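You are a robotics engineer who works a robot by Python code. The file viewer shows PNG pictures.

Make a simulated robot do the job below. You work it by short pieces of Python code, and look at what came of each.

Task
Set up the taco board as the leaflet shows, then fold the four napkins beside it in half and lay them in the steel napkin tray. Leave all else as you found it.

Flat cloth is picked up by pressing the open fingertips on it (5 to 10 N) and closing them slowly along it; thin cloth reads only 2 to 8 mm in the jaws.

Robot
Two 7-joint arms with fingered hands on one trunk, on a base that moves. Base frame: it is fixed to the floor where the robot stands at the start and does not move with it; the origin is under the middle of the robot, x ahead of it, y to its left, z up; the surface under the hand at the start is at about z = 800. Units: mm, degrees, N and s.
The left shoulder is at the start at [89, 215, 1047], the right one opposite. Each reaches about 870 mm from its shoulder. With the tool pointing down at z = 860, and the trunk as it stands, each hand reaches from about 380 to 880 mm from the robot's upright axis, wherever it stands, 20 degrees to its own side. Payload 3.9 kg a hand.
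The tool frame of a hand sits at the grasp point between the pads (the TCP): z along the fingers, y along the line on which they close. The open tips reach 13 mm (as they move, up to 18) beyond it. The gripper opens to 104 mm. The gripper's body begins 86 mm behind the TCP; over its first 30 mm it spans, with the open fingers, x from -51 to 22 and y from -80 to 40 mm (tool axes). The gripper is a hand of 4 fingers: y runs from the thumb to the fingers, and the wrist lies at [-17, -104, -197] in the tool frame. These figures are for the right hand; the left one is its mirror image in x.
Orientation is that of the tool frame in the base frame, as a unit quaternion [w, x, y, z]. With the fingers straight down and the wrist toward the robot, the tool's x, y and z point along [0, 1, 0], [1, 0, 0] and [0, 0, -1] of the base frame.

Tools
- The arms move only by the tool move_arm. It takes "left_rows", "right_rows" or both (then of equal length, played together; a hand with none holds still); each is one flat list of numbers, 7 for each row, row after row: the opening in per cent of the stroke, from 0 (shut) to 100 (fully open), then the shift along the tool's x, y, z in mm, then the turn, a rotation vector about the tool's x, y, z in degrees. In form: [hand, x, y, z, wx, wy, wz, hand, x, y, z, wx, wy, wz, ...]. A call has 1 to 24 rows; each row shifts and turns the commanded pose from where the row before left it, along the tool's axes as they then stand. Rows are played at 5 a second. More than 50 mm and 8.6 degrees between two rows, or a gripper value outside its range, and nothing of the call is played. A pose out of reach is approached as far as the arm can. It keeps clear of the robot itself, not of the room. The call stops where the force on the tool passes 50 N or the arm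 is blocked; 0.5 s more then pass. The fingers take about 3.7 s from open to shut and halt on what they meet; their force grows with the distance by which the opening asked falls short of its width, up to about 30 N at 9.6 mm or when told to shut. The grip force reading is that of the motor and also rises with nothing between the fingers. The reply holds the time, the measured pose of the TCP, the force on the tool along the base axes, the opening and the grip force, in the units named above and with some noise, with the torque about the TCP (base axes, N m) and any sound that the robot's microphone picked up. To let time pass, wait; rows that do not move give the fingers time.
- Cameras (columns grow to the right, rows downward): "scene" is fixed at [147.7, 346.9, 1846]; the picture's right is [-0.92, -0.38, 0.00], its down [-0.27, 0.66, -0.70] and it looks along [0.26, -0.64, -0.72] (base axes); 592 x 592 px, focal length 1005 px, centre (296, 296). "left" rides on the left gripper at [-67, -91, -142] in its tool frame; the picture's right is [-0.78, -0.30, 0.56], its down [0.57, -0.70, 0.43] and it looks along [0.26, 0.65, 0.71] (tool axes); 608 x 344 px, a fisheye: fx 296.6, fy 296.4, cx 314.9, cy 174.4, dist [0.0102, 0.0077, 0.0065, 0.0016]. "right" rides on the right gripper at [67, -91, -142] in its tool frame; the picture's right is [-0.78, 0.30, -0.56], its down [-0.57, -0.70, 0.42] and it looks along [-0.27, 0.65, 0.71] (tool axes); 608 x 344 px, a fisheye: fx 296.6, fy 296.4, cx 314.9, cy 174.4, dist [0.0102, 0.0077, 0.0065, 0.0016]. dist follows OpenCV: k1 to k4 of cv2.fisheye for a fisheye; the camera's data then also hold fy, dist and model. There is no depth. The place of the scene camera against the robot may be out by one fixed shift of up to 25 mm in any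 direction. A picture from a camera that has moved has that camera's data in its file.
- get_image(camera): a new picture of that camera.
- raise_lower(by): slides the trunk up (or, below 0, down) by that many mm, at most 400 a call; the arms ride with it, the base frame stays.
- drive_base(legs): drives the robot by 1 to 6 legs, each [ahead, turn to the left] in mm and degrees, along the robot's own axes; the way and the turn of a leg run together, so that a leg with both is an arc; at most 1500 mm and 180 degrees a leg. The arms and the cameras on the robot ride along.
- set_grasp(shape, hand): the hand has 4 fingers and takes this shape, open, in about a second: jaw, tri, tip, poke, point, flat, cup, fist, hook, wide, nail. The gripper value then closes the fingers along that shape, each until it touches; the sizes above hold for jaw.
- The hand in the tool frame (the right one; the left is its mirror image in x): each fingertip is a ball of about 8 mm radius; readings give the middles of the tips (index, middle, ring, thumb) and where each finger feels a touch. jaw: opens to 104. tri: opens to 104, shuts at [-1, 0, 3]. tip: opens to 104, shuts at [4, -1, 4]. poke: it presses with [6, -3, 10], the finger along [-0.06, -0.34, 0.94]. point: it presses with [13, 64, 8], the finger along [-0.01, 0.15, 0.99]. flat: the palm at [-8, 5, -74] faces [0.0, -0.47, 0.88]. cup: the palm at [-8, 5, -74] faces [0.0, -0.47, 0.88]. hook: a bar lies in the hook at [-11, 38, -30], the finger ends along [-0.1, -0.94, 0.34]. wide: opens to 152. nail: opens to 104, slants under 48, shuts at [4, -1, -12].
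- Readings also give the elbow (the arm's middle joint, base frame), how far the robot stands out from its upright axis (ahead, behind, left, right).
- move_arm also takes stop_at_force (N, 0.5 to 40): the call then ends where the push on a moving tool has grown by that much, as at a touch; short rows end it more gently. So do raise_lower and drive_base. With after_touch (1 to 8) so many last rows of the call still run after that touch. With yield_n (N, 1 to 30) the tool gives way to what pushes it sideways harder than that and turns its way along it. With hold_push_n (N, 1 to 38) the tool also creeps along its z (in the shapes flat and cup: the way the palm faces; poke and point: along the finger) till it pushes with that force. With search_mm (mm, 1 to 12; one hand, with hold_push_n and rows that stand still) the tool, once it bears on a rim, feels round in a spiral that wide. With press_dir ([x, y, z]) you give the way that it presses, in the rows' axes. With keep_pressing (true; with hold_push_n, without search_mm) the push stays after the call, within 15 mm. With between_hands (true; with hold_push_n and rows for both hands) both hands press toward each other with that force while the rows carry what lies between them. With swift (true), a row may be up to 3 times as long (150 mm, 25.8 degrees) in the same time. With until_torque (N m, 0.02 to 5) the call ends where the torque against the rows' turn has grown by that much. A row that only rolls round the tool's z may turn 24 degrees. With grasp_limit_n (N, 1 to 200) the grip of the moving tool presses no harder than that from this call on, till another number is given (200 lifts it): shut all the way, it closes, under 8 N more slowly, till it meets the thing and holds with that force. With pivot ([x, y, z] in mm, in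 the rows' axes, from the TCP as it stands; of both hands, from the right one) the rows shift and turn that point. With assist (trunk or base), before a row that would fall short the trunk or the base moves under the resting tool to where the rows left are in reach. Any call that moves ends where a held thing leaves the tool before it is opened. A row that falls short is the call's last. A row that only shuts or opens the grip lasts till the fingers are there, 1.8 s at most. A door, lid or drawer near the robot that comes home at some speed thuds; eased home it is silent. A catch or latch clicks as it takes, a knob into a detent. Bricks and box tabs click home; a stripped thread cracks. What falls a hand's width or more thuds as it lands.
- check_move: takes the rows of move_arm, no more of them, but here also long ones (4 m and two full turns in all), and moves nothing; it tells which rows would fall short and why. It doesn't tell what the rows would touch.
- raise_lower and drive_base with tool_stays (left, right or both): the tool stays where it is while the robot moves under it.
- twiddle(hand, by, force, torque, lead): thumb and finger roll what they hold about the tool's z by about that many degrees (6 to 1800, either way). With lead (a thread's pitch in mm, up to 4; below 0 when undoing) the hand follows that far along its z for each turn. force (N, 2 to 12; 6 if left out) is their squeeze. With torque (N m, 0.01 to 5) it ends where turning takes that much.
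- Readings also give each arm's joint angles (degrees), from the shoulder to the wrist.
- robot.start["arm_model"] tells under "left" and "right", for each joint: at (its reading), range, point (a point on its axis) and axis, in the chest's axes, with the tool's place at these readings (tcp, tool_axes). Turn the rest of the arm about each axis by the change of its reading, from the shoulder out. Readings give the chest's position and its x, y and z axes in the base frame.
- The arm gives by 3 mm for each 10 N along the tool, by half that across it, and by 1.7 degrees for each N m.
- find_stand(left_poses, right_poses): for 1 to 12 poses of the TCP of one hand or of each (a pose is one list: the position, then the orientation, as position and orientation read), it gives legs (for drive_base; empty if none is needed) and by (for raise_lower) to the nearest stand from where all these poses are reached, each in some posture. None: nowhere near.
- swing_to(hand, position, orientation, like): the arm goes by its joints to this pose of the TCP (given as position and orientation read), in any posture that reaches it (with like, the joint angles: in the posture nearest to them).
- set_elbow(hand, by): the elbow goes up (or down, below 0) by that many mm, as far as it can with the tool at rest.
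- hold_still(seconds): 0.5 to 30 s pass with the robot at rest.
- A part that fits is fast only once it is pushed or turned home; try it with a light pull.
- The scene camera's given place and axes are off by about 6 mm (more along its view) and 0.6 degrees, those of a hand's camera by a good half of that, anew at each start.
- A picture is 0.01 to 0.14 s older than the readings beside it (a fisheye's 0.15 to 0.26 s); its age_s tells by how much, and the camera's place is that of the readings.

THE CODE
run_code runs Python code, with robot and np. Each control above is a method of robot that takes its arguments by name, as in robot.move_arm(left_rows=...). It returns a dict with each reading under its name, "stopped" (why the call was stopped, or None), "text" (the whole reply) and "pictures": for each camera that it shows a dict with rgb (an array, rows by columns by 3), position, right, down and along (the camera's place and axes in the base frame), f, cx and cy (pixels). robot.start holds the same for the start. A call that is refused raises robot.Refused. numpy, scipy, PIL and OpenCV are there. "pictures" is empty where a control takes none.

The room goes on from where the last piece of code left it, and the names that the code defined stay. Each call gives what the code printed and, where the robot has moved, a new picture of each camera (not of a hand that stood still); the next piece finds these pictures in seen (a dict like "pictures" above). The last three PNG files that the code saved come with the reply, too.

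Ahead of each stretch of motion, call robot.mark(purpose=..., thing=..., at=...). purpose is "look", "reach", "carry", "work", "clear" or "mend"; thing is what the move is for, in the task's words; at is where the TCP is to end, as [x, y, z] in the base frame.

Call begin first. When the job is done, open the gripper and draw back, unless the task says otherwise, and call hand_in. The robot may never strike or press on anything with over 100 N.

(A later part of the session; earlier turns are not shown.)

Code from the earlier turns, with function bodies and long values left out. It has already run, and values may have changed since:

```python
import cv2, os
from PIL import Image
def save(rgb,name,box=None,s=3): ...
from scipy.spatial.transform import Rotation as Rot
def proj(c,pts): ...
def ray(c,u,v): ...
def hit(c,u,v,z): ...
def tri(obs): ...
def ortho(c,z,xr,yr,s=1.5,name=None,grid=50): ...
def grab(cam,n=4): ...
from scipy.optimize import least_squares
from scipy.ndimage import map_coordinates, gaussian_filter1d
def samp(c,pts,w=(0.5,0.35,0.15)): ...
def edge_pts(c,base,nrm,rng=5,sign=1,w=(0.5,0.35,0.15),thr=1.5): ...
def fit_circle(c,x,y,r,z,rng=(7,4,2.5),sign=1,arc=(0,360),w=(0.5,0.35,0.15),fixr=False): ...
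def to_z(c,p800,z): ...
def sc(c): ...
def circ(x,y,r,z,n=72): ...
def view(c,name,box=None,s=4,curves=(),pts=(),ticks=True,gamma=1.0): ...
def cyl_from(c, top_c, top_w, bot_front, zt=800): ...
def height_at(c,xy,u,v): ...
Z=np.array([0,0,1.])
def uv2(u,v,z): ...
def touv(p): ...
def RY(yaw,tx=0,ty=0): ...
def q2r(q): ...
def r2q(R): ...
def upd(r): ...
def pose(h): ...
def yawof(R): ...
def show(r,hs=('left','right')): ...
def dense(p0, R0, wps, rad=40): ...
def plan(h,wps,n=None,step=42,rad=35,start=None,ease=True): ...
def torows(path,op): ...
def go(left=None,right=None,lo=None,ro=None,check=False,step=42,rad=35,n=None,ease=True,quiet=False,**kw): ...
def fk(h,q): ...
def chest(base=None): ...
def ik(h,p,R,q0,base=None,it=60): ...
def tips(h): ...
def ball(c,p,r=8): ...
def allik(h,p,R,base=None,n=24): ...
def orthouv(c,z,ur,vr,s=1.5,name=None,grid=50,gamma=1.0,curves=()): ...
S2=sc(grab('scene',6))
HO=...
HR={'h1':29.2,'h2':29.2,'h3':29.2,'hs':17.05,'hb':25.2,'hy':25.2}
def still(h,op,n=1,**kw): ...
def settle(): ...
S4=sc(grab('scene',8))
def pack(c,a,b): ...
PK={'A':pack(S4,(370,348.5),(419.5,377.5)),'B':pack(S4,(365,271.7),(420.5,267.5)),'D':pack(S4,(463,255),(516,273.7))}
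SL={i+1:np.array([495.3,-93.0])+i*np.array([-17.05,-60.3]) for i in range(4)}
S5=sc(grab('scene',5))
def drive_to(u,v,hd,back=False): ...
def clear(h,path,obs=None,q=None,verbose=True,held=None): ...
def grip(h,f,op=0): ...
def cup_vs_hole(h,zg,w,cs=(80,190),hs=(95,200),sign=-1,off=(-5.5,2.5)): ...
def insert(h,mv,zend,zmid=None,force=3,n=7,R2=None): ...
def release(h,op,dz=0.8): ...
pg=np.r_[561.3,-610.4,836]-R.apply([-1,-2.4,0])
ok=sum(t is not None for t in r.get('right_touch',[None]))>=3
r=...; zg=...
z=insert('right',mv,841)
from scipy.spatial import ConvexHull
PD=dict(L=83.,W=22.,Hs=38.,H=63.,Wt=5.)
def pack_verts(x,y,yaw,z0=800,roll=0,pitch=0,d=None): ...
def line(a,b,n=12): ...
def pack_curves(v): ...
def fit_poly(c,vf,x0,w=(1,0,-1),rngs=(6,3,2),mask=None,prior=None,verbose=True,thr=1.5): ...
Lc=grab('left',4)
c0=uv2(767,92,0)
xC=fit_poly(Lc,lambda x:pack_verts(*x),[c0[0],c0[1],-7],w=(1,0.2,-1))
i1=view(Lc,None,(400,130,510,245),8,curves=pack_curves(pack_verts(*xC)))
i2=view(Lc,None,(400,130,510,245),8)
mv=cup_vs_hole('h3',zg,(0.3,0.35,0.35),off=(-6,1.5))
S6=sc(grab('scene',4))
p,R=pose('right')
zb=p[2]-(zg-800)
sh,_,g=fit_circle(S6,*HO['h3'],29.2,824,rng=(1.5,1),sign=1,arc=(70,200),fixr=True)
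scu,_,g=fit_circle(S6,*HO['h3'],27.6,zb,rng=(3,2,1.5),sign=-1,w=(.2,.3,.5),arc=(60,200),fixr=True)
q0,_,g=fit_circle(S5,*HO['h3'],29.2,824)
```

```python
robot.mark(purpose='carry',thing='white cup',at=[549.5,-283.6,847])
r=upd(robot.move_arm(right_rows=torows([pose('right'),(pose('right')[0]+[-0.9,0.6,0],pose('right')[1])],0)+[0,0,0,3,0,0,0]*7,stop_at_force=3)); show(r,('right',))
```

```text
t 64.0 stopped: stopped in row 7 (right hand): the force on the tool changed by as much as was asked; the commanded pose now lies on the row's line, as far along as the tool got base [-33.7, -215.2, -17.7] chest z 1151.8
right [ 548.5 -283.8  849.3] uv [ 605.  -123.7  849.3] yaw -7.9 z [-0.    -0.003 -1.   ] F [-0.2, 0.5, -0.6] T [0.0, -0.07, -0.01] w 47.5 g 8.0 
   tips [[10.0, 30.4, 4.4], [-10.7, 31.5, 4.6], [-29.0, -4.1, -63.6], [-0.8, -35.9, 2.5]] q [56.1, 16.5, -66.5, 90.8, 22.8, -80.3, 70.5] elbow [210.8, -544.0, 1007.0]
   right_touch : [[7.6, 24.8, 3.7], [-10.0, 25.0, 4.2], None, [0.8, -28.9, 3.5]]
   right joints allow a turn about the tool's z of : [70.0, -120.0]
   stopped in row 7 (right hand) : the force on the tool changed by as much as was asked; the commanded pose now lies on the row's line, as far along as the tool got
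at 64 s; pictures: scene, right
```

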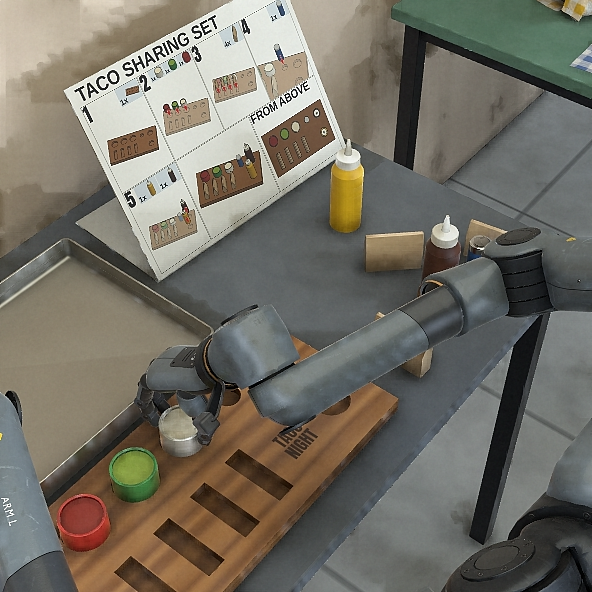

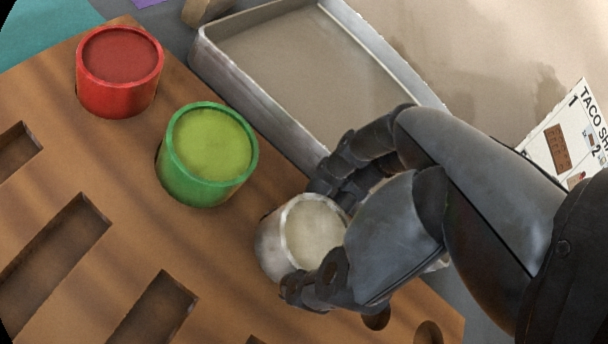

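```python
robot.mark(purpose='clear',thing='white cup',at=[549,-284,900]); release('right',72)
def fit_pts(c,idx,px,x0,d=None):
    s=least_squares(lambda x:(proj(c,pack_verts(*x,d=d)[idx])-np.array(px)).ravel(),x0); print(s.x.round(1),s.fun.round(1)); return s.x
idx=[1,0,4,3,10,9]; px=[(467.5,233.3),(485,220.8),(466,208.5),(472.7,204.5),(417.5,145),(422,142)]
s=least_squares(lambda x:(proj(Lc,pack_verts(*x[:3],d=dict(L=x[3],W=x[4],Hs=38,H=x[5],Wt=x[6]))[idx])-np.array(px)).ravel(),[767,-124,-5,83,22,63,5]); print(s.x.round(1),s.fun.round(1))
xC=fit_pts(Lc,idx,px,xC)
RC=RY(xC[2]); wl=[((*xC[:2],940),RC),((*xC[:2],895),RC)]
pA=np.array([348.8-3.5,-533.4+4]); RA=RY(-17)
p,R=pose('right')
wr=[(p+[0,0,60],R),((*pA,925),RA),((*pA,895),RA)]
clear('right',plan('right',wr)+[(np.r_[pA,834],RA)]); clear('left',plan('left',wl)+[(np.r_[xC[:2],834],RC)])
go(left=wl,right=wr,check=True)
```

```text
[ 766.5 -127.1   -6.    81.6   21.9   61.7   -6. ] [-0.1  0.1 -0.2 -0.   0.6  0.1 -0.4 -0.2 -0.2  0.3  0.2 -0.4]
[ 766.4 -127.    -6. ] [ 0.2  0.8  0.2  0.5  6.1 -3.6 -5.4  4.   3.5 -4.1 -5.1  2. ]
margin 2 err 44.6 q [ 19.  71. -51. 139.  18. -71.  75.] {}
margin 50 err 0.0 q [ 50.  52. -54.  73.  45. -54.  49.] {}
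11 rows; every row is in reach
left fingertips at the last pose, as now bent (base frame): [[824.0, -145.0, 892.0], [827.0, -123.0, 891.0], [829.0, -99.0, 895.0], [706.0, -121.0, 894.0]]
right fingertips at the last pose, as now bent (base frame): [[392.0, -532.0, 891.0], [386.0, -553.0, 891.0], [330.0, -556.0, 950.0], [301.0, -516.0, 892.0]]
at 66 s; pictures: scene, right
```

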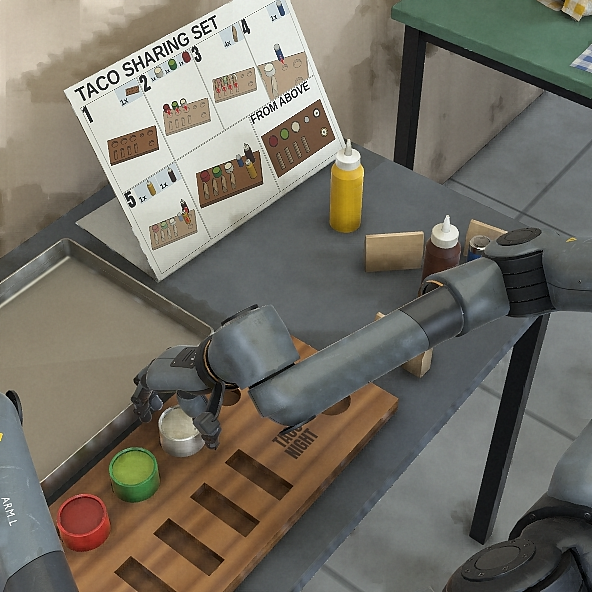

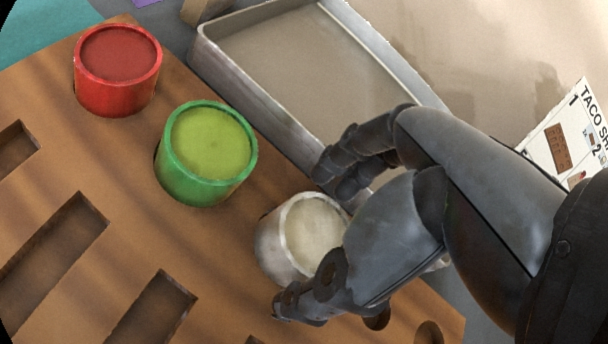

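```python
PD=dict(L=82.,W=22.,Hs=38.,H=62.,Wt=6.)
r=go(right=wr+[((*pA,834),RA)],check=True)
robot.mark(purpose='reach',thing='taco packs',at=[*pA,834])
r=upd(robot.set_grasp(shape='tri',hand='left'))
r=go(left=wl,right=wr,lo=100,ro=100,quiet=True); r=settle(); show(r)
Lg=grab('left',3); Rg=grab('right',3)
i1=view(Rg,None,(180,130,360,344),4.5,curves=pack_curves(pack_verts(*pA,-17)),gamma=0.8)
i2=view(Lg,None,(270,130,450,344),4.5,curves=pack_curves(pack_verts(*xC)),gamma=0.8)
Image.fromarray(np.hstack([i1,i2])).save('a.png')
```

```text
12 rows; every row is in reach
right fingertips at the last pose, as now bent (base frame): [[392.0, -532.0, 830.0], [385.0, -553.0, 830.0], [330.0, -556.0, 889.0], [300.0, -515.0, 831.0]]
t 69.7 stopped: None base [-33.7, -215.2, -17.6] chest z 1151.8
left [ 766.6 -127.8  895.1] uv [772.4  85.8 895.1] yaw -6.2 z [-0.    -0.003 -1.   ] F [0.0, -0.1, -0.2] T [0.01, 0.01, 0.01] w 103.7 g 0.1 
   tips [[-12.1, 58.8, 2.9], [10.7, 59.4, 4.0], [30.0, -7.2, -53.3], [0.0, -61.0, 1.5]] q [52.0, 54.6, -48.7, 77.4, 47.5, -61.5, 46.1] elbow [365.0, 85.0, 1078.1]
right [ 345.3 -529.7  895. ] uv [ 476.5 -415.7  895. ] yaw -16.6 z [-0.002  0.003 -1.   ] F [-0.3, -0.1, -0.3] T [0.01, -0.06, 0.01] w 100.9 g 0.0 
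   tips [[12.4, 58.5, 2.8], [-11.3, 58.2, 4.4], [-30.0, -6.9, -54.0], [-0.3, -60.2, 1.4]] q [8.4, 53.7, -29.3, 142.9, 22.0, -87.7, 56.3] elbow [-43.0, -683.8, 974.9]
   left_mean force : [-0.05, -0.01, -0.03]
   right_mean force : [-0.3, -0.12, -0.13]
at 70 s; pictures: scene, right, left, a.png
```

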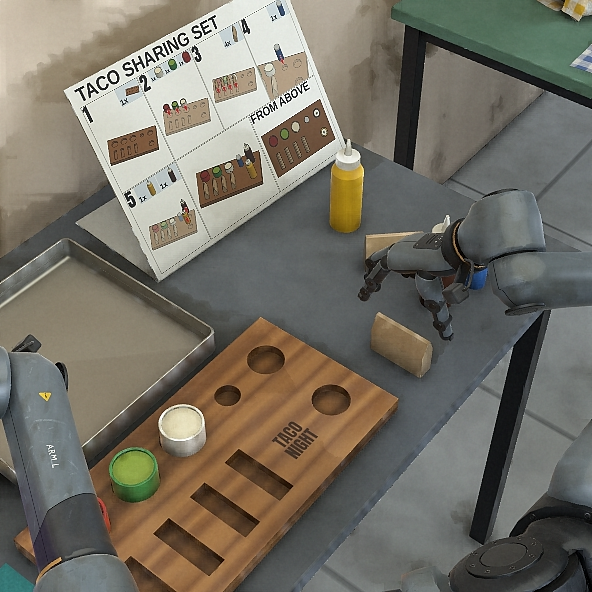

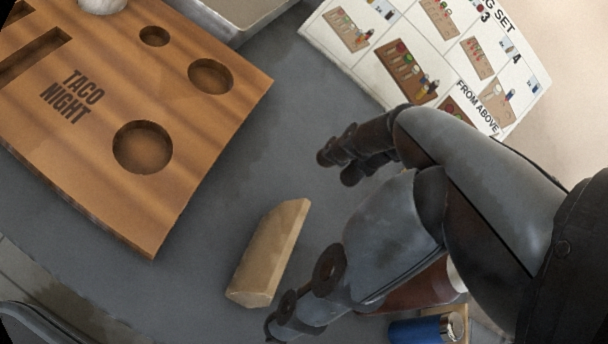

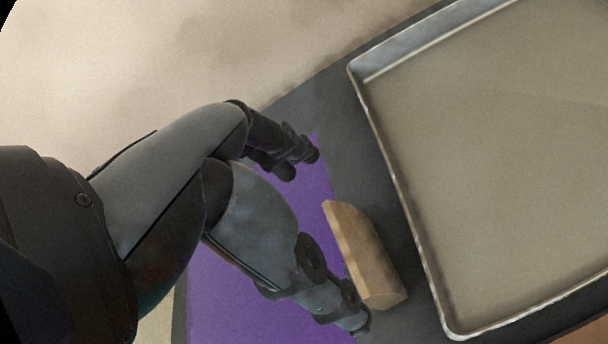

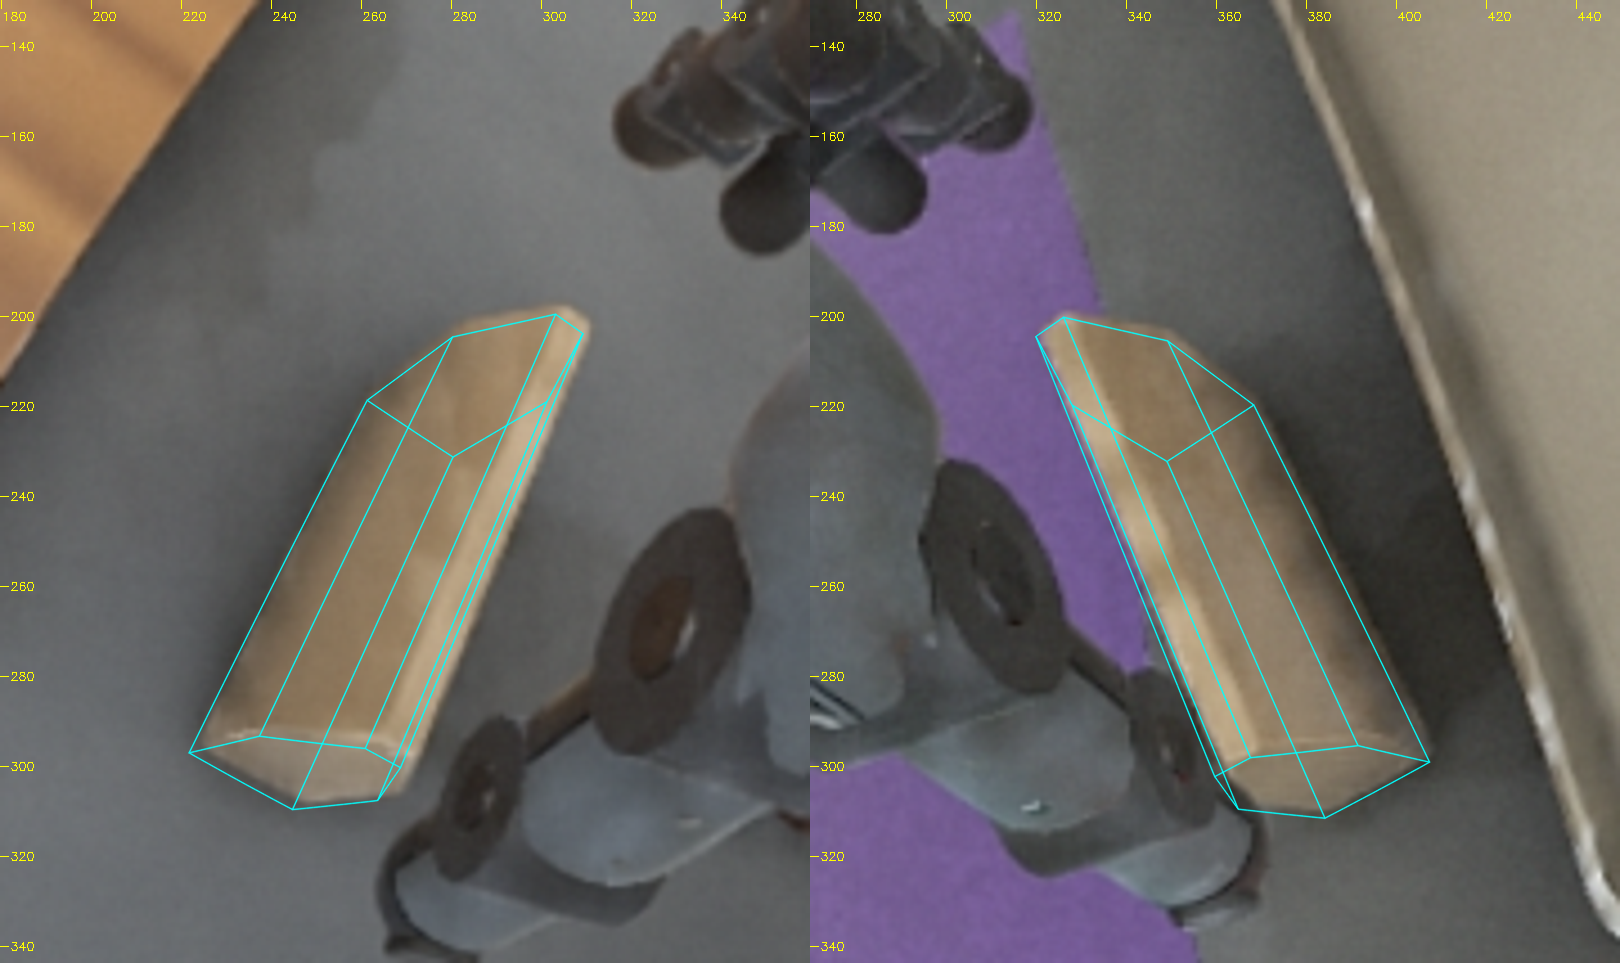

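```python
BIAS={'right':np.array([-0.8,-0.8,0]),'left':np.array([-4.0,1.3,0])}
xA=fit_poly(Rg,lambda x:pack_verts(*x),[*pA,-17],rngs=(4,2,1.5))
xC2=fit_poly(Lg,lambda x:pack_verts(*x),xC,w=(1,0.6,-1.2),rngs=(3,2,1.5))
i1=view(Rg,None,(180,130,360,344),4.5,curves=pack_curves(pack_verts(*xA)),gamma=0.8)
i2=view(Lg,None,(270,130,450,344),4.5,curves=pack_curves(pack_verts(*xC2)),gamma=0.8)
Image.fromarray(np.hstack([i1,i2])).save('a.png')
assert np.linalg.norm(xA[:2]-pA)<5 and np.linalg.norm(xC2[:2]-xC[:2])<4 and abs(xA[2]+17)<3 and abs(xC2[2]-xC[2])<3
RA=RY(xA[2]); RC=RY(xC2[2])
tA=np.r_[xA[:2],834]-RA.apply(BIAS['right']+[0.2,-1,0]); tC=np.r_[xC2[:2],834]-RC.apply(BIAS['left']+[-0.3,-1,0])
r=go(right=[(tA+[0,0,38],RA),(tA,RA)],left=[(tC+[0,0,38],RC),(tC,RC)],n=6,rad=10,quiet=True)
r=still(('left','right'),0,1,grasp_limit_n=5); r=settle(); show(r)
```

```text
fit [ 347.1 -531.   -15.7] n 144 inl 0.92
fit [ 767.1 -128.5   -5.5] n 147 inl 0.98
t 74.6 stopped: None base [-33.7, -215.2, -17.7] chest z 1151.8
left [ 766.2 -124.1  834.8] uv [771.   89.2 834.8] yaw -5.3 z [ 0.003  0.006 -1.   ] F [-1.1, -0.4, 1.5] T [0.0, -0.1, 0.02] w 89.7 g 4.9 
   tips [[-11.6, 47.4, 3.9], [11.0, 45.9, 4.4], [30.7, -5.6, -62.9], [-0.1, -58.9, 0.6]] q [48.5, 50.8, -50.7, 72.7, 42.7, -56.0, 48.0] elbow [360.1, 75.9, 1053.2]
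right [ 349.7 -530.6  834.3] uv [ 481.  -415.3  834.3] yaw -16.1 z [ 0.002 -0.006 -1.   ] F [-0.5, 0.2, 0.1] T [-0.03, -0.08, 0.0] w 87.9 g 4.7 
   tips [[11.3, 46.3, 3.9], [-10.8, 45.7, 3.9], [-29.6, -5.8, -63.6], [0.0, -59.8, 1.7]] q [4.4, 52.3, -35.4, 136.4, 13.4, -78.6, 56.2] elbow [-60.0, -673.1, 963.9]
   left_mean force : [-0.94, -0.49, 1.32]
   left_touch : [[-12.0, 41.7, 3.8], [10.0, 41.9, 3.6], None, [-2.1, -41.8, -27.3]]
   right_mean force : [-0.84, 0.34, 0.41]
   right_touch : [[10.7, 40.9, 3.7], [-10.8, 40.2, 4.3], None, [1.2, -43.7, -25.6]]
at 75 s; pictures: scene, right, left, a.png
```

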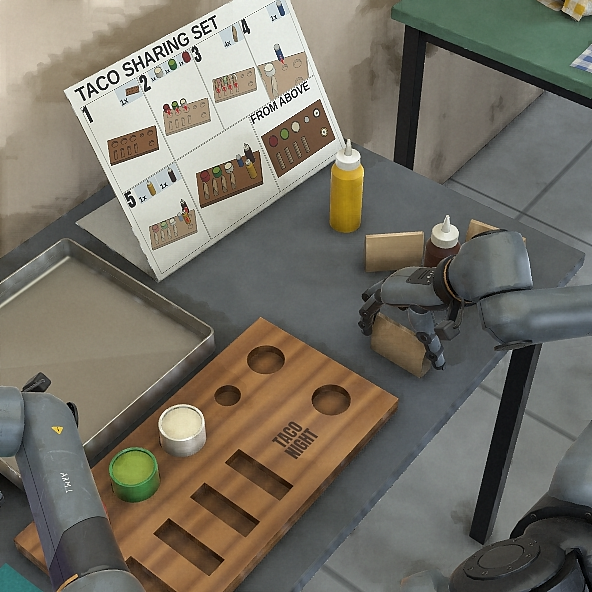

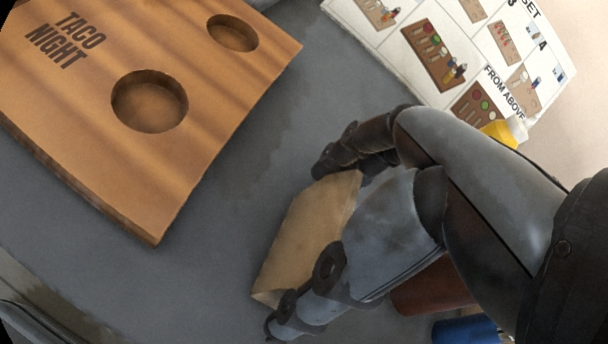

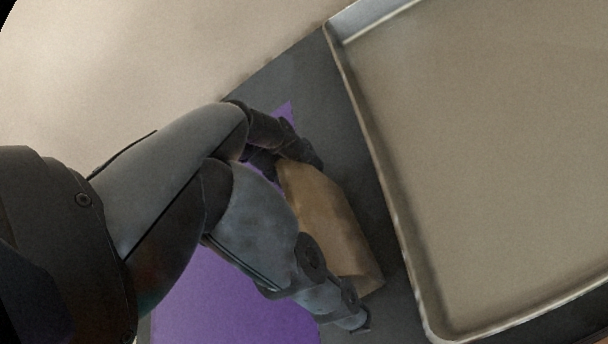

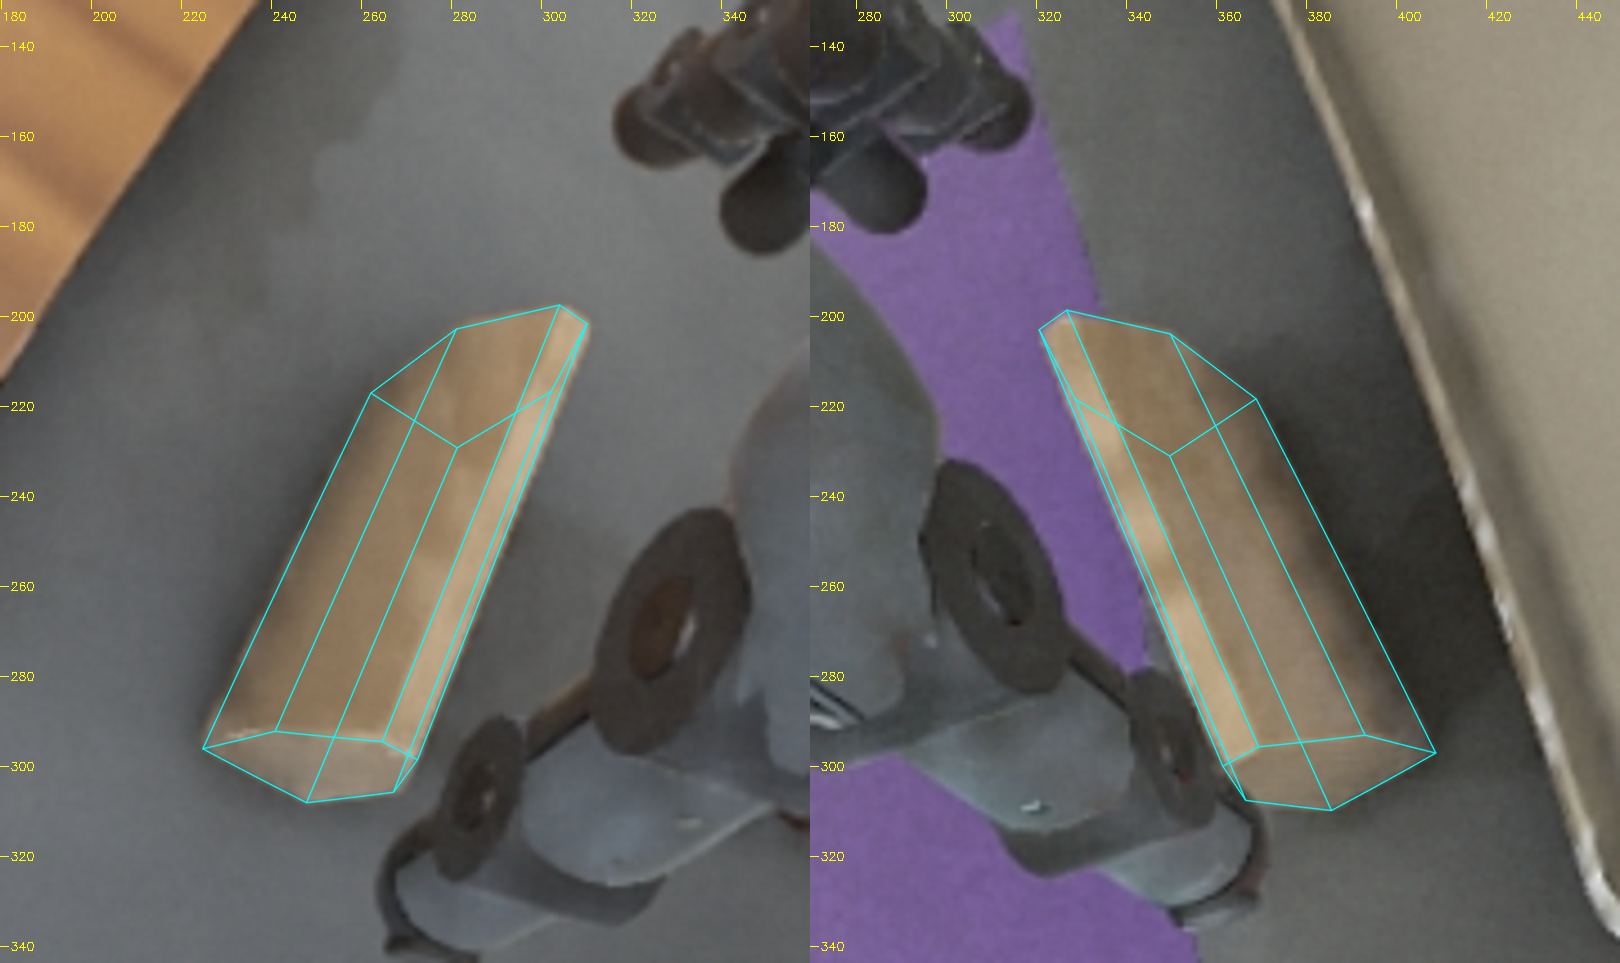

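```python
ZG={h:pose(h)[0][2] for h in('left','right')}
robot.mark(purpose='carry',thing='taco pack',at=[*SL[1],846])
r=go(left=[(pose('left')[0]+[0,0,20],pose('left')[1])],right=[(pose('right')[0]+[0,0,20],pose('right')[1])],n=3,quiet=True); r=settle(); show(r)
def handmask(c):
    rgb=c['rgb'].astype(float); m=(rgb[...,0]-rgb[...,2]<12)
    return m
Lg=grab('left',3); Rg=grab('right',3)
def inhand(h,c,verbose=True,w=(1,0,-1)):
    p,R=pose(h); cc=p+R.apply(BIAS[h]+[0,-1,0]); z0=p[2]-(ZG[h]-800)
    m=np.zeros(c['rgb'].shape[:2],np.uint8)
    poly=np.array([(358,170),(608,100),(608,344),(255,344),(272,300),(290,282),(306,280),(312,255),(336,236),(340,205)],float)
    if h=='left': poly[:,0]=629.8+6-poly[:,0]; poly[:,1]-=8
    cv2.fillPoly(m,[poly.astype(np.int32)],1)
    x=fit_poly(c,lambda x:pack_verts(*x),[cc[0],cc[1],yawof(R),z0,0,0],w=w,rngs=(5,3,2,1.5),mask=m,prior=np.array([0,0,0,1.5,.3,.1]),verbose=verbose)
    return x
xl=inhand('left',Lg,w=(1,0.6,-1.2)); xr=inhand('right',Rg)
i1=view(Rg,None,(220,130,400,344),4.5,curves=pack_curves(pack_verts(*xr)),gamma=0.7)
i2=view(Lg,None,(230,130,410,344),4.5,curves=pack_curves(pack_verts(*xl)),gamma=0.7)
Image.fromarray(np.hstack([i1,i2])).save('a.png')
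```

```text
t 76.8 stopped: None base [-33.7, -215.2, -17.7] chest z 1152.3
left [ 767.1 -123.9  853.4] uv [771.9  89.6 853.4] yaw -5.3 z [-0.001  0.004 -1.   ] F [-0.3, 0.2, -2.3] T [-0.03, -0.06, 0.0] w 82.2 g 5.0 
   tips [[-10.5, 46.0, 3.4], [10.8, 45.9, 3.9], [30.8, -5.5, -62.8], [-0.1, -58.5, 2.1]] q [49.9, 52.5, -51.0, 74.4, 44.5, -57.6, 48.1] elbow [362.2, 81.0, 1064.0]
right [ 349.3 -530.4  853.9] uv [ 480.5 -415.3  853.9] yaw -16.1 z [ 0.001 -0.004 -1.   ] F [-0.4, 0.0, -2.4] T [0.0, -0.09, 0.0] w 81.8 g 5.1 
   tips [[11.8, 44.6, 4.0], [-11.5, 45.0, 4.7], [-29.6, -5.8, -63.6], [-0.9, -59.5, 2.5]] q [5.5, 52.7, -33.5, 138.6, 15.8, -81.4, 55.8] elbow [-54.9, -675.9, 968.1]
   left_mean force : [-0.27, 0.22, -2.29]
   left_touch : [[-11.1, 39.9, 2.9], [10.2, 40.2, 4.3], None, [-1.0, -43.0, -27.4]]
   right_mean force : [-0.3, -0.03, -2.35]
   right_touch : [[11.0, 39.9, 3.6], [-10.5, 39.7, 3.8], None, [0.9, -43.7, -24.9]]
fit [ 7.681e+02 -1.289e+02 -5.700e+00  8.170e+02  2.000e-01 -1.700e+00] n 100 inl 0.98
fit [ 344.4 -529.4  -16.   820.9    1.4   -1.1] n 101 inl 0.98
at 77 s; pictures: scene, right, left, a.png
```

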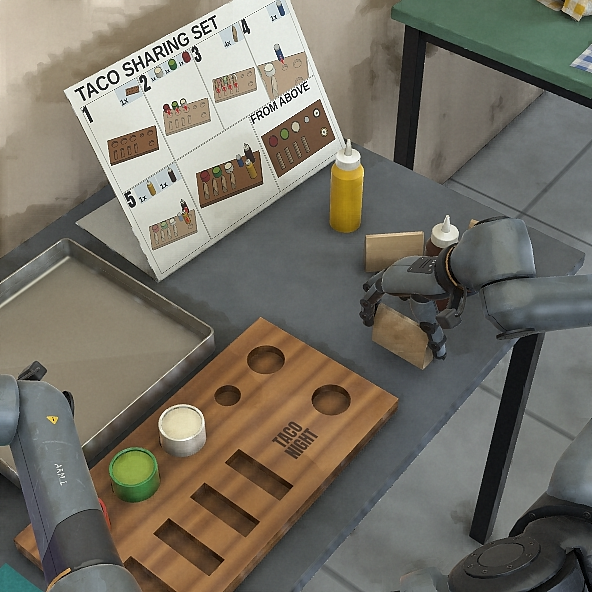

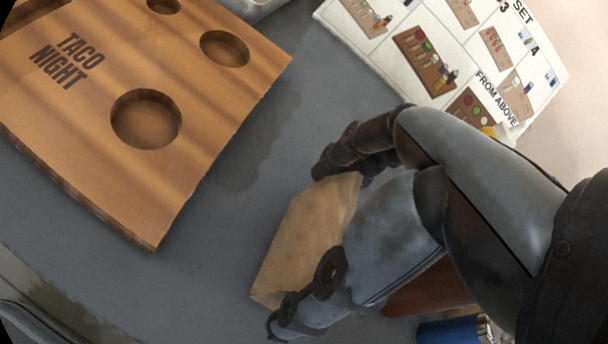

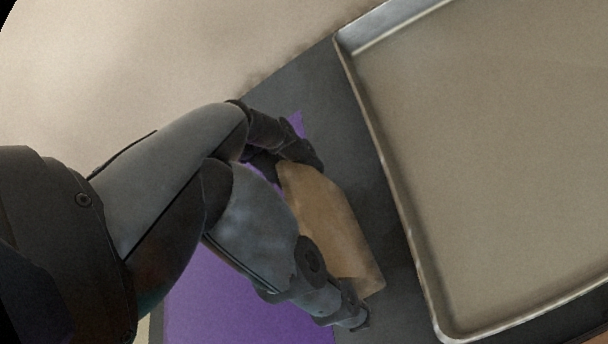

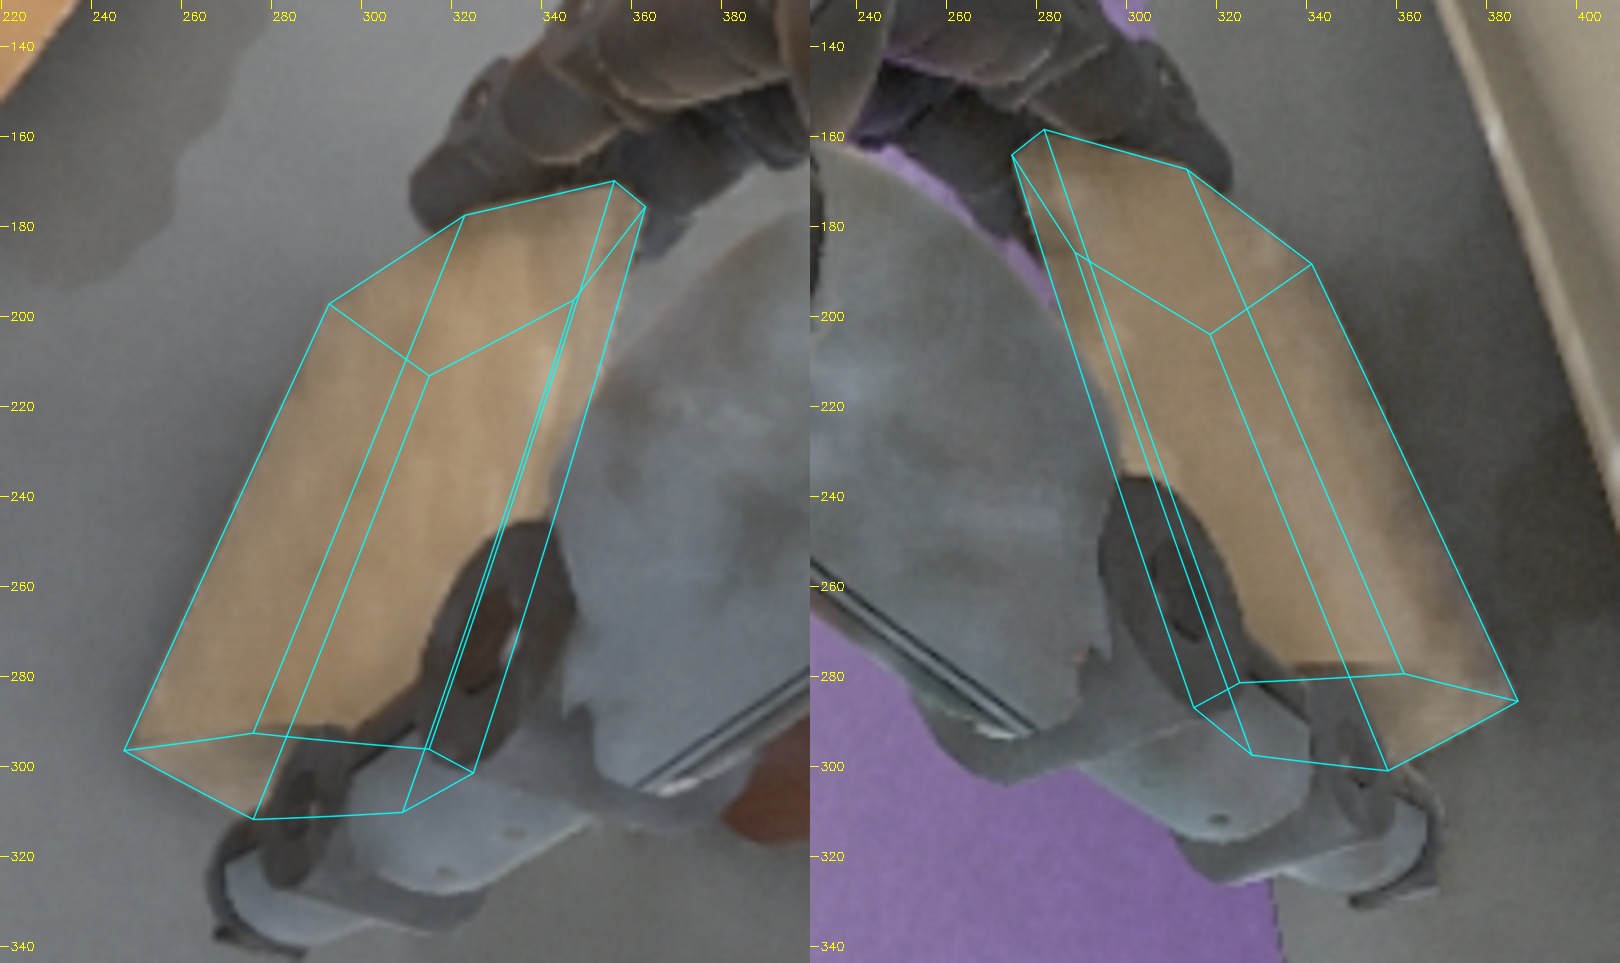

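```python
np.set_printoptions(suppress=True)
def rect(x,y,yaw,L,W,z,n=(20,6),inset=2):
    a=np.radians(yaw); e=np.array([np.cos(a),np.sin(a),0]); f=np.array([-np.sin(a),np.cos(a),0]); c=np.array([x,y,z],float); P=[];N=[]
    for s in(-1,1):
        for t in np.linspace(-L/2+inset,L/2-inset,n[0]): P.append(c+t*e+s*W/2*f);N.append(s*f)
        for t in np.linspace(-W/2+inset,W/2-inset,n[1]): P.append(c+t*f+s*L/2*e);N.append(s*e)
    return np.array(P),np.array(N)
def rect_curve(x,y,yaw,L,W,z):
    a=np.radians(yaw); e=np.array([np.cos(a),np.sin(a),0]); f=np.array([-np.sin(a),np.cos(a),0]); c=np.array([x,y,z],float)
    k=[c+i*L/2*e+j*W/2*f for i,j in((1,1),(1,-1),(-1,-1),(-1,1),(1,1))]; return np.vstack([line(k[i],k[i+1]) for i in range(4)])
def fit_model(c,mf,x0,rngs=(5,3,1.5),mask=None,prior=None,thr=2.5,sign=1,w=(0.5,0.35,0.15)):
    # mf(x)->(points,normals); edge search along the normals, residuals in the picture
    x=np.array(x0,float); H,W=c['rgb'].shape[:2]
    for rg in rngs:
        P,N=mf(x); t=np.arange(-rg-.5,rg+.51,.25); pts=P[:,None]+t[None,:,None]*N[:,None]
        d=sign*gaussian_filter1d(samp(c,pts,w),2.5,axis=1,order=1)*4; i=np.argmax(d[:,2:-2],1)+2; st=d[np.arange(len(i)),i]
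        Q=proj(c,P+t[i][:,None]*N); ok=(st>thr)&(Q[:,0]>3)&(Q[:,0]<W-4)&(Q[:,1]>3)&(Q[:,1]<H-4)
        if mask is not None: ok&=~mask[np.clip(Q[:,1],0,H-1).astype(int),np.clip(Q[:,0],0,W-1).astype(int)].astype(bool)
        tg=proj(c,P+np.cross(Z,N))-proj(c,P); nn=np.stack([tg[:,1],-tg[:,0]],1); nn/=np.linalg.norm(nn,axis=1)[:,None]
        def f(xx):
            r=((proj(c,mf(xx)[0])-Q)*nn).sum(1)[ok]
            return r if prior is None else np.r_[r,(xx-np.array(x0))*prior]
        s=least_squares(f,x,loss='cauchy',f_scale=0.6); x=s.x
    return x,int(ok.sum()),float((np.abs(s.fun)<0.8).mean().round(2))
BM={}
for i in range(1,5):
    x,n,g=fit_model(S2,lambda x:rect(*x,824),[*SL[i],-16,86.5,25.5],prior=np.array([0,0,0,.5,.1])); BM[i]=x; print(i,x.round(1),touv(x[:2]),n,g)
for h in HO:
    q,_,g=fit_circle(S2,*HO[h],HR[h],824); BM[h]=q; print(h,q.round(1),touv(q[:2]))
```

```text
1 [495.9 -93.  -16.1  86.5  26.5] [502.5  45.5   0. ] 28 1.0
2 [ 478.5 -153.2  -16.1   86.9   26.5] [502.1 -17.1   0. ] 52 1.0
3 [ 461.3 -213.3  -16.1   86.9   26.4] [501.9 -79.7   0. ] 52 1.0
4 [ 444.  -273.5  -16.1   86.8   26.5] [ 501.7 -142.3    0. ] 52 1.0
h1 [ 599.1 -128.1   29.3] [611.4  39.9   0. ]
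h2 [ 576.3 -207.6   29.3] [611.1 -42.8   0. ]
h3 [ 553.5 -287.1   29.2] [ 610.8 -125.6    0. ]
hs [ 530.2 -368.9   17.2] [ 610.7 -210.6    0. ]
hb [ 508.8 -443.5   25.3] [ 610.4 -288.2    0. ]
hy [ 404.  -413.3   25.2] [ 501.3 -287.7    0. ]
at 77 s; pictures: none, as the robot has not moved
```

```python
BYAW=-16.08
def board_mf(feats,piv):
    P=[];N=[]
    for k in feats:
        if isinstance(k,int): a,b=rect(BM[k][0],BM[k][1],BYAW,86.5,26.2,824)
        else:
            t=np.linspace(0,2*np.pi,40,endpoint=False); b=np.stack([np.cos(t),np.sin(t),0*t],1); a=np.r_[BM[k][:2],824]+(BM[k][2]-.1)*b
        P.append(a);N.append(b)
    P=np.vstack(P);N=np.vstack(N); piv=np.r_[piv[:2],824]
    def mf(x):
        Rz=Rot.from_euler('z',x[2],degrees=True); return Rz.apply(P-piv)+piv+[x[0],x[1],x[3]],Rz.apply(N)
    return mf
def handpoly(h,c,extra=()):
    m=np.zeros(c['rgb'].shape[:2],np.uint8)
    poly=np.array([(300,160),(335,120),(395,95),(608,100),(608,344),(258,344),(262,310),(272,290),(306,275),(312,250),(336,230),(335,200),(305,190)],float)
    if h=='left': poly[:,0]=629.8+5-poly[:,0]; poly[:,1]-=6
    cv2.fillPoly(m,[poly.astype(np.int32)],1)
    for pts in extra:
        q=proj(c,pts); cv2.fillConvexPoly(m,np.round(q[ConvexHull(q).vertices]).astype(np.int32),1)
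    return cv2.dilate(m,np.ones((3,3),np.uint8))
def to_hand(h,x):
    p,R=pose(h); return R.inv().apply(np.array([x[0],x[1],x[3]+30])-p),R.inv()*Rot.from_euler('ZYX',[x[2],x[5],x[4]],degrees=True)
def from_hand(h,ih):
    p,R=pose(h); c=p+R.apply(ih[0]); e=(R*ih[1]).as_euler('ZYX',degrees=True); return np.array([c[0],c[1],e[0],c[2]-30,e[2],e[1]])
IH={'left':to_hand('left',xl),'right':to_hand('right',xr)}
for h in IH: print(h,IH[h][0].round(1))
def slot_pose(h,i,off,zb):
    Rp=Rot.from_euler('z',BYAW,degrees=True); p,R=pose(h); x=from_hand(h,IH[h])
    Rh=RY(yawof(R)+BYAW-x[2]); return np.r_[BM[i][:2]+off,zb+30]-Rh.apply(IH[h][0]),Rh
PLACED=[]
def pack_vs_slot(h,i,off,feats,w=(1,0,-1)):
    c=grab(h,3); x=from_hand(h,IH[h]); m=handpoly(h,c,[pack_verts(*x)]+[pack_verts(BM[k][0]+off[0],BM[k][1]+off[1],BYAW,808,d=dict(L=88,W=28,Hs=40,H=66,Wt=10)) for k in PLACED])
    mf=board_mf(feats,BM[i]); b,n,g=fit_model(c,mf,[off[0],off[1],0,0],mask=m,prior=np.array([0,0,0,.5]))
    print('board',b.round(1),n,g,'pack',x.round(1))
    v=pack_verts(*x); bot=v[[0,1,6,7]].mean(0); mv=BM[i][:2]+b[:2]-bot[:2]; dy=BYAW+b[2]-x[2]
    print('move',mv.round(1),'turn',round(dy,1),'bottom over board',round(bot[2]-824-b[3],1))
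    box=(170,140,380,344) if h=='right' else (250,130,460,334)
    view(c,'a.png',box,6,curves=pack_curves(v)+[rect_curve(*(BM[i][:2]+b[:2]),BYAW+b[2],86.5,26.2,824+b[3])],pts=mf(b)[0][::4],gamma=0.7)
    return mv,dy,b
t,Rh=slot_pose('left',1,np.array([-2.5,-1.5]),833); p,R=pose('left')
w=[(np.r_[p[:2],925],R),(np.r_[t[:2],925],Rh),(t,Rh)]
clear('left',plan('left',w))
robot.mark(purpose='carry',thing='taco pack',at=[*t[:2],846])
r=go(left=w,quiet=True,step=38); r=settle(); show(r,('left',))
mv,dy,b=pack_vs_slot('left',1,np.array([-2.5,-1.5]),[1,2,3,4])
```

```text
left [-4.9  1.4  6.4]
right [-0.4 -5.   3. ]
margin 2 err 4.0 q [  2.  94. -30. 140.  33. -53.  74.] {}
t 80.2 stopped: None base [-33.7, -215.2, -17.7] chest z 1151.9
left [493.3 -89.1 869.7] uv [498.9  48.6 869.7] yaw -15.8 z [ 0.005 -0.004 -1.   ] F [-0.3, -0.1, -2.0] T [0.02, -0.04, 0.03] w 82.0 g 4.5 
   tips [[-10.5, 46.0, 3.4], [10.8, 45.9, 3.9], [30.8, -5.5, -62.8], [-0.1, -58.5, 2.1]] q [6.6, 97.9, -35.0, 140.2, 32.1, -49.7, 77.2] elbow [218.0, 237.1, 1178.1]
   left_mean force : [-0.34, -0.1, -2.02]
   left_touch : [[-11.8, 39.9, 3.0], [10.1, 40.6, 3.8], None, [-1.5, -43.0, -27.7]]
   right_mean force : [-0.33, 0.29, -2.34]
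   right_touch : [[9.9, 40.0, 3.5], [-11.6, 39.5, 4.3], None, [1.2, -43.9, -25.8]]
board [-2.6 -5.8  0.6 -3.5] 176 0.99 pack [493.3 -94.3 -16.3 833.3  -0.2  -2.1]
move [-1.1 -4.2] turn 0.7 bottom over board 12.8
at 80 s; pictures: scene, left, a.png
```

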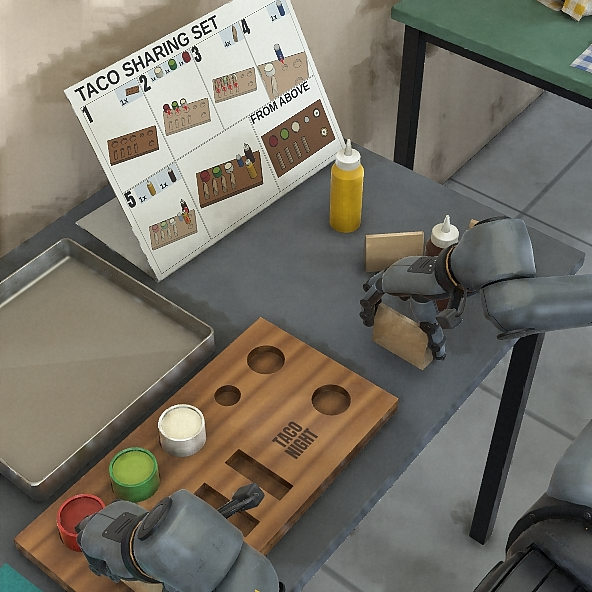

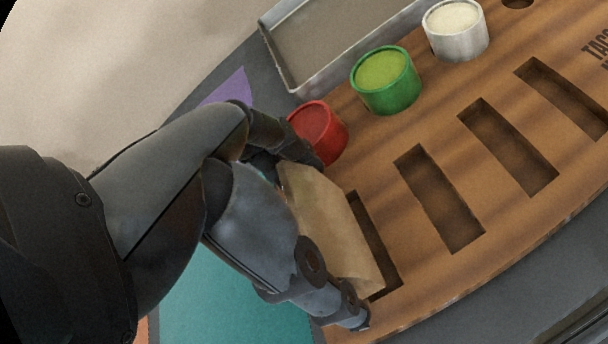

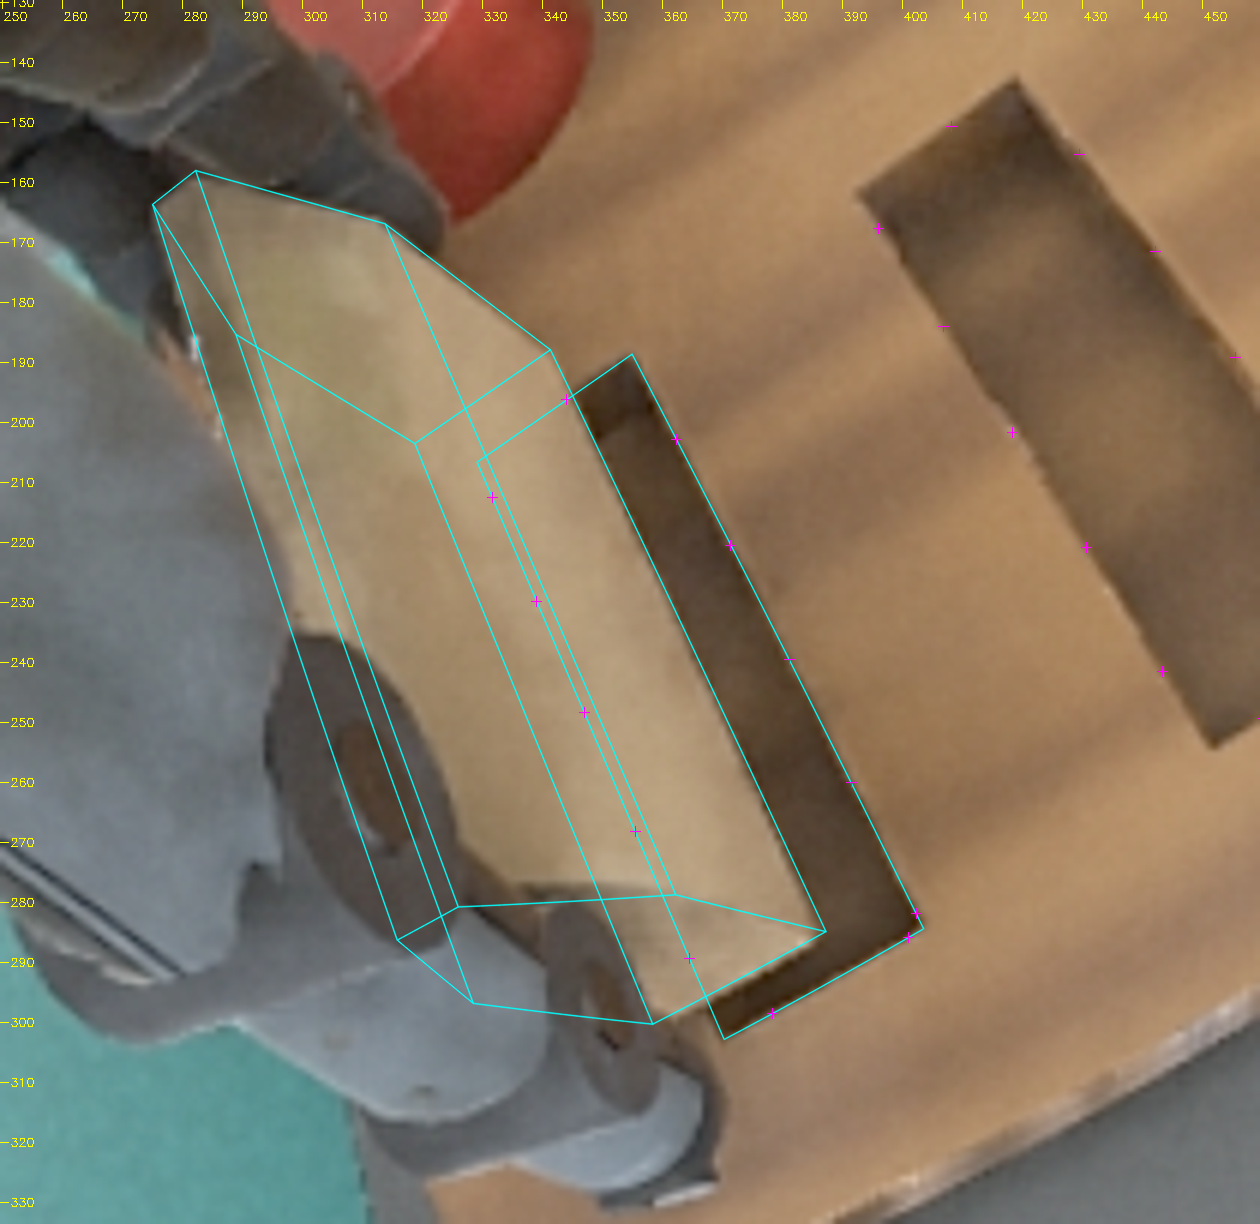

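```python
p,R=pose('left')
z=insert('left',np.array([-1.3,-4.4]),840,zmid=866,R2=RY(yawof(R)+0.7),n=8)
```

```text
t 82.3 stopped: stopped in row 8 (left hand): the force on the tool changed by as much as was asked; the commanded pose now lies on the row's line, as far along as the tool got base [-33.7, -215.2, -17.7] chest z 1151.9
left [492.  -93.6 847.4] uv [498.9  43.9 847.4] yaw -15.1 z [-0.002  0.003 -1.   ] F [0.2, -1.5, -0.5] T [-0.01, -0.05, -0.05] w 81.8 g 5.4 
   tips [[-10.5, 46.0, 3.4], [10.8, 45.9, 3.9], [30.8, -5.5, -62.8], [-0.2, -58.6, 1.5]] q [7.1, 91.7, -38.1, 138.2, 27.9, -52.9, 76.4] elbow [222.0, 236.0, 1146.0]
   left_touch : [[-11.9, 40.3, 3.1], [9.1, 40.4, 4.5], None, [-1.8, -43.0, -28.7]]
   right_touch : [[10.6, 40.9, 3.1], [-11.1, 38.8, 4.3], None, [0.6, -43.9, -25.1]]
   left joints allow a turn about the tool's z of : [40.0, -100.0]
   stopped in row 8 (left hand) : the force on the tool changed by as much as was asked; the commanded pose now lies on the row's line, as far along as the tool got
at 82 s; pictures: scene, left
```

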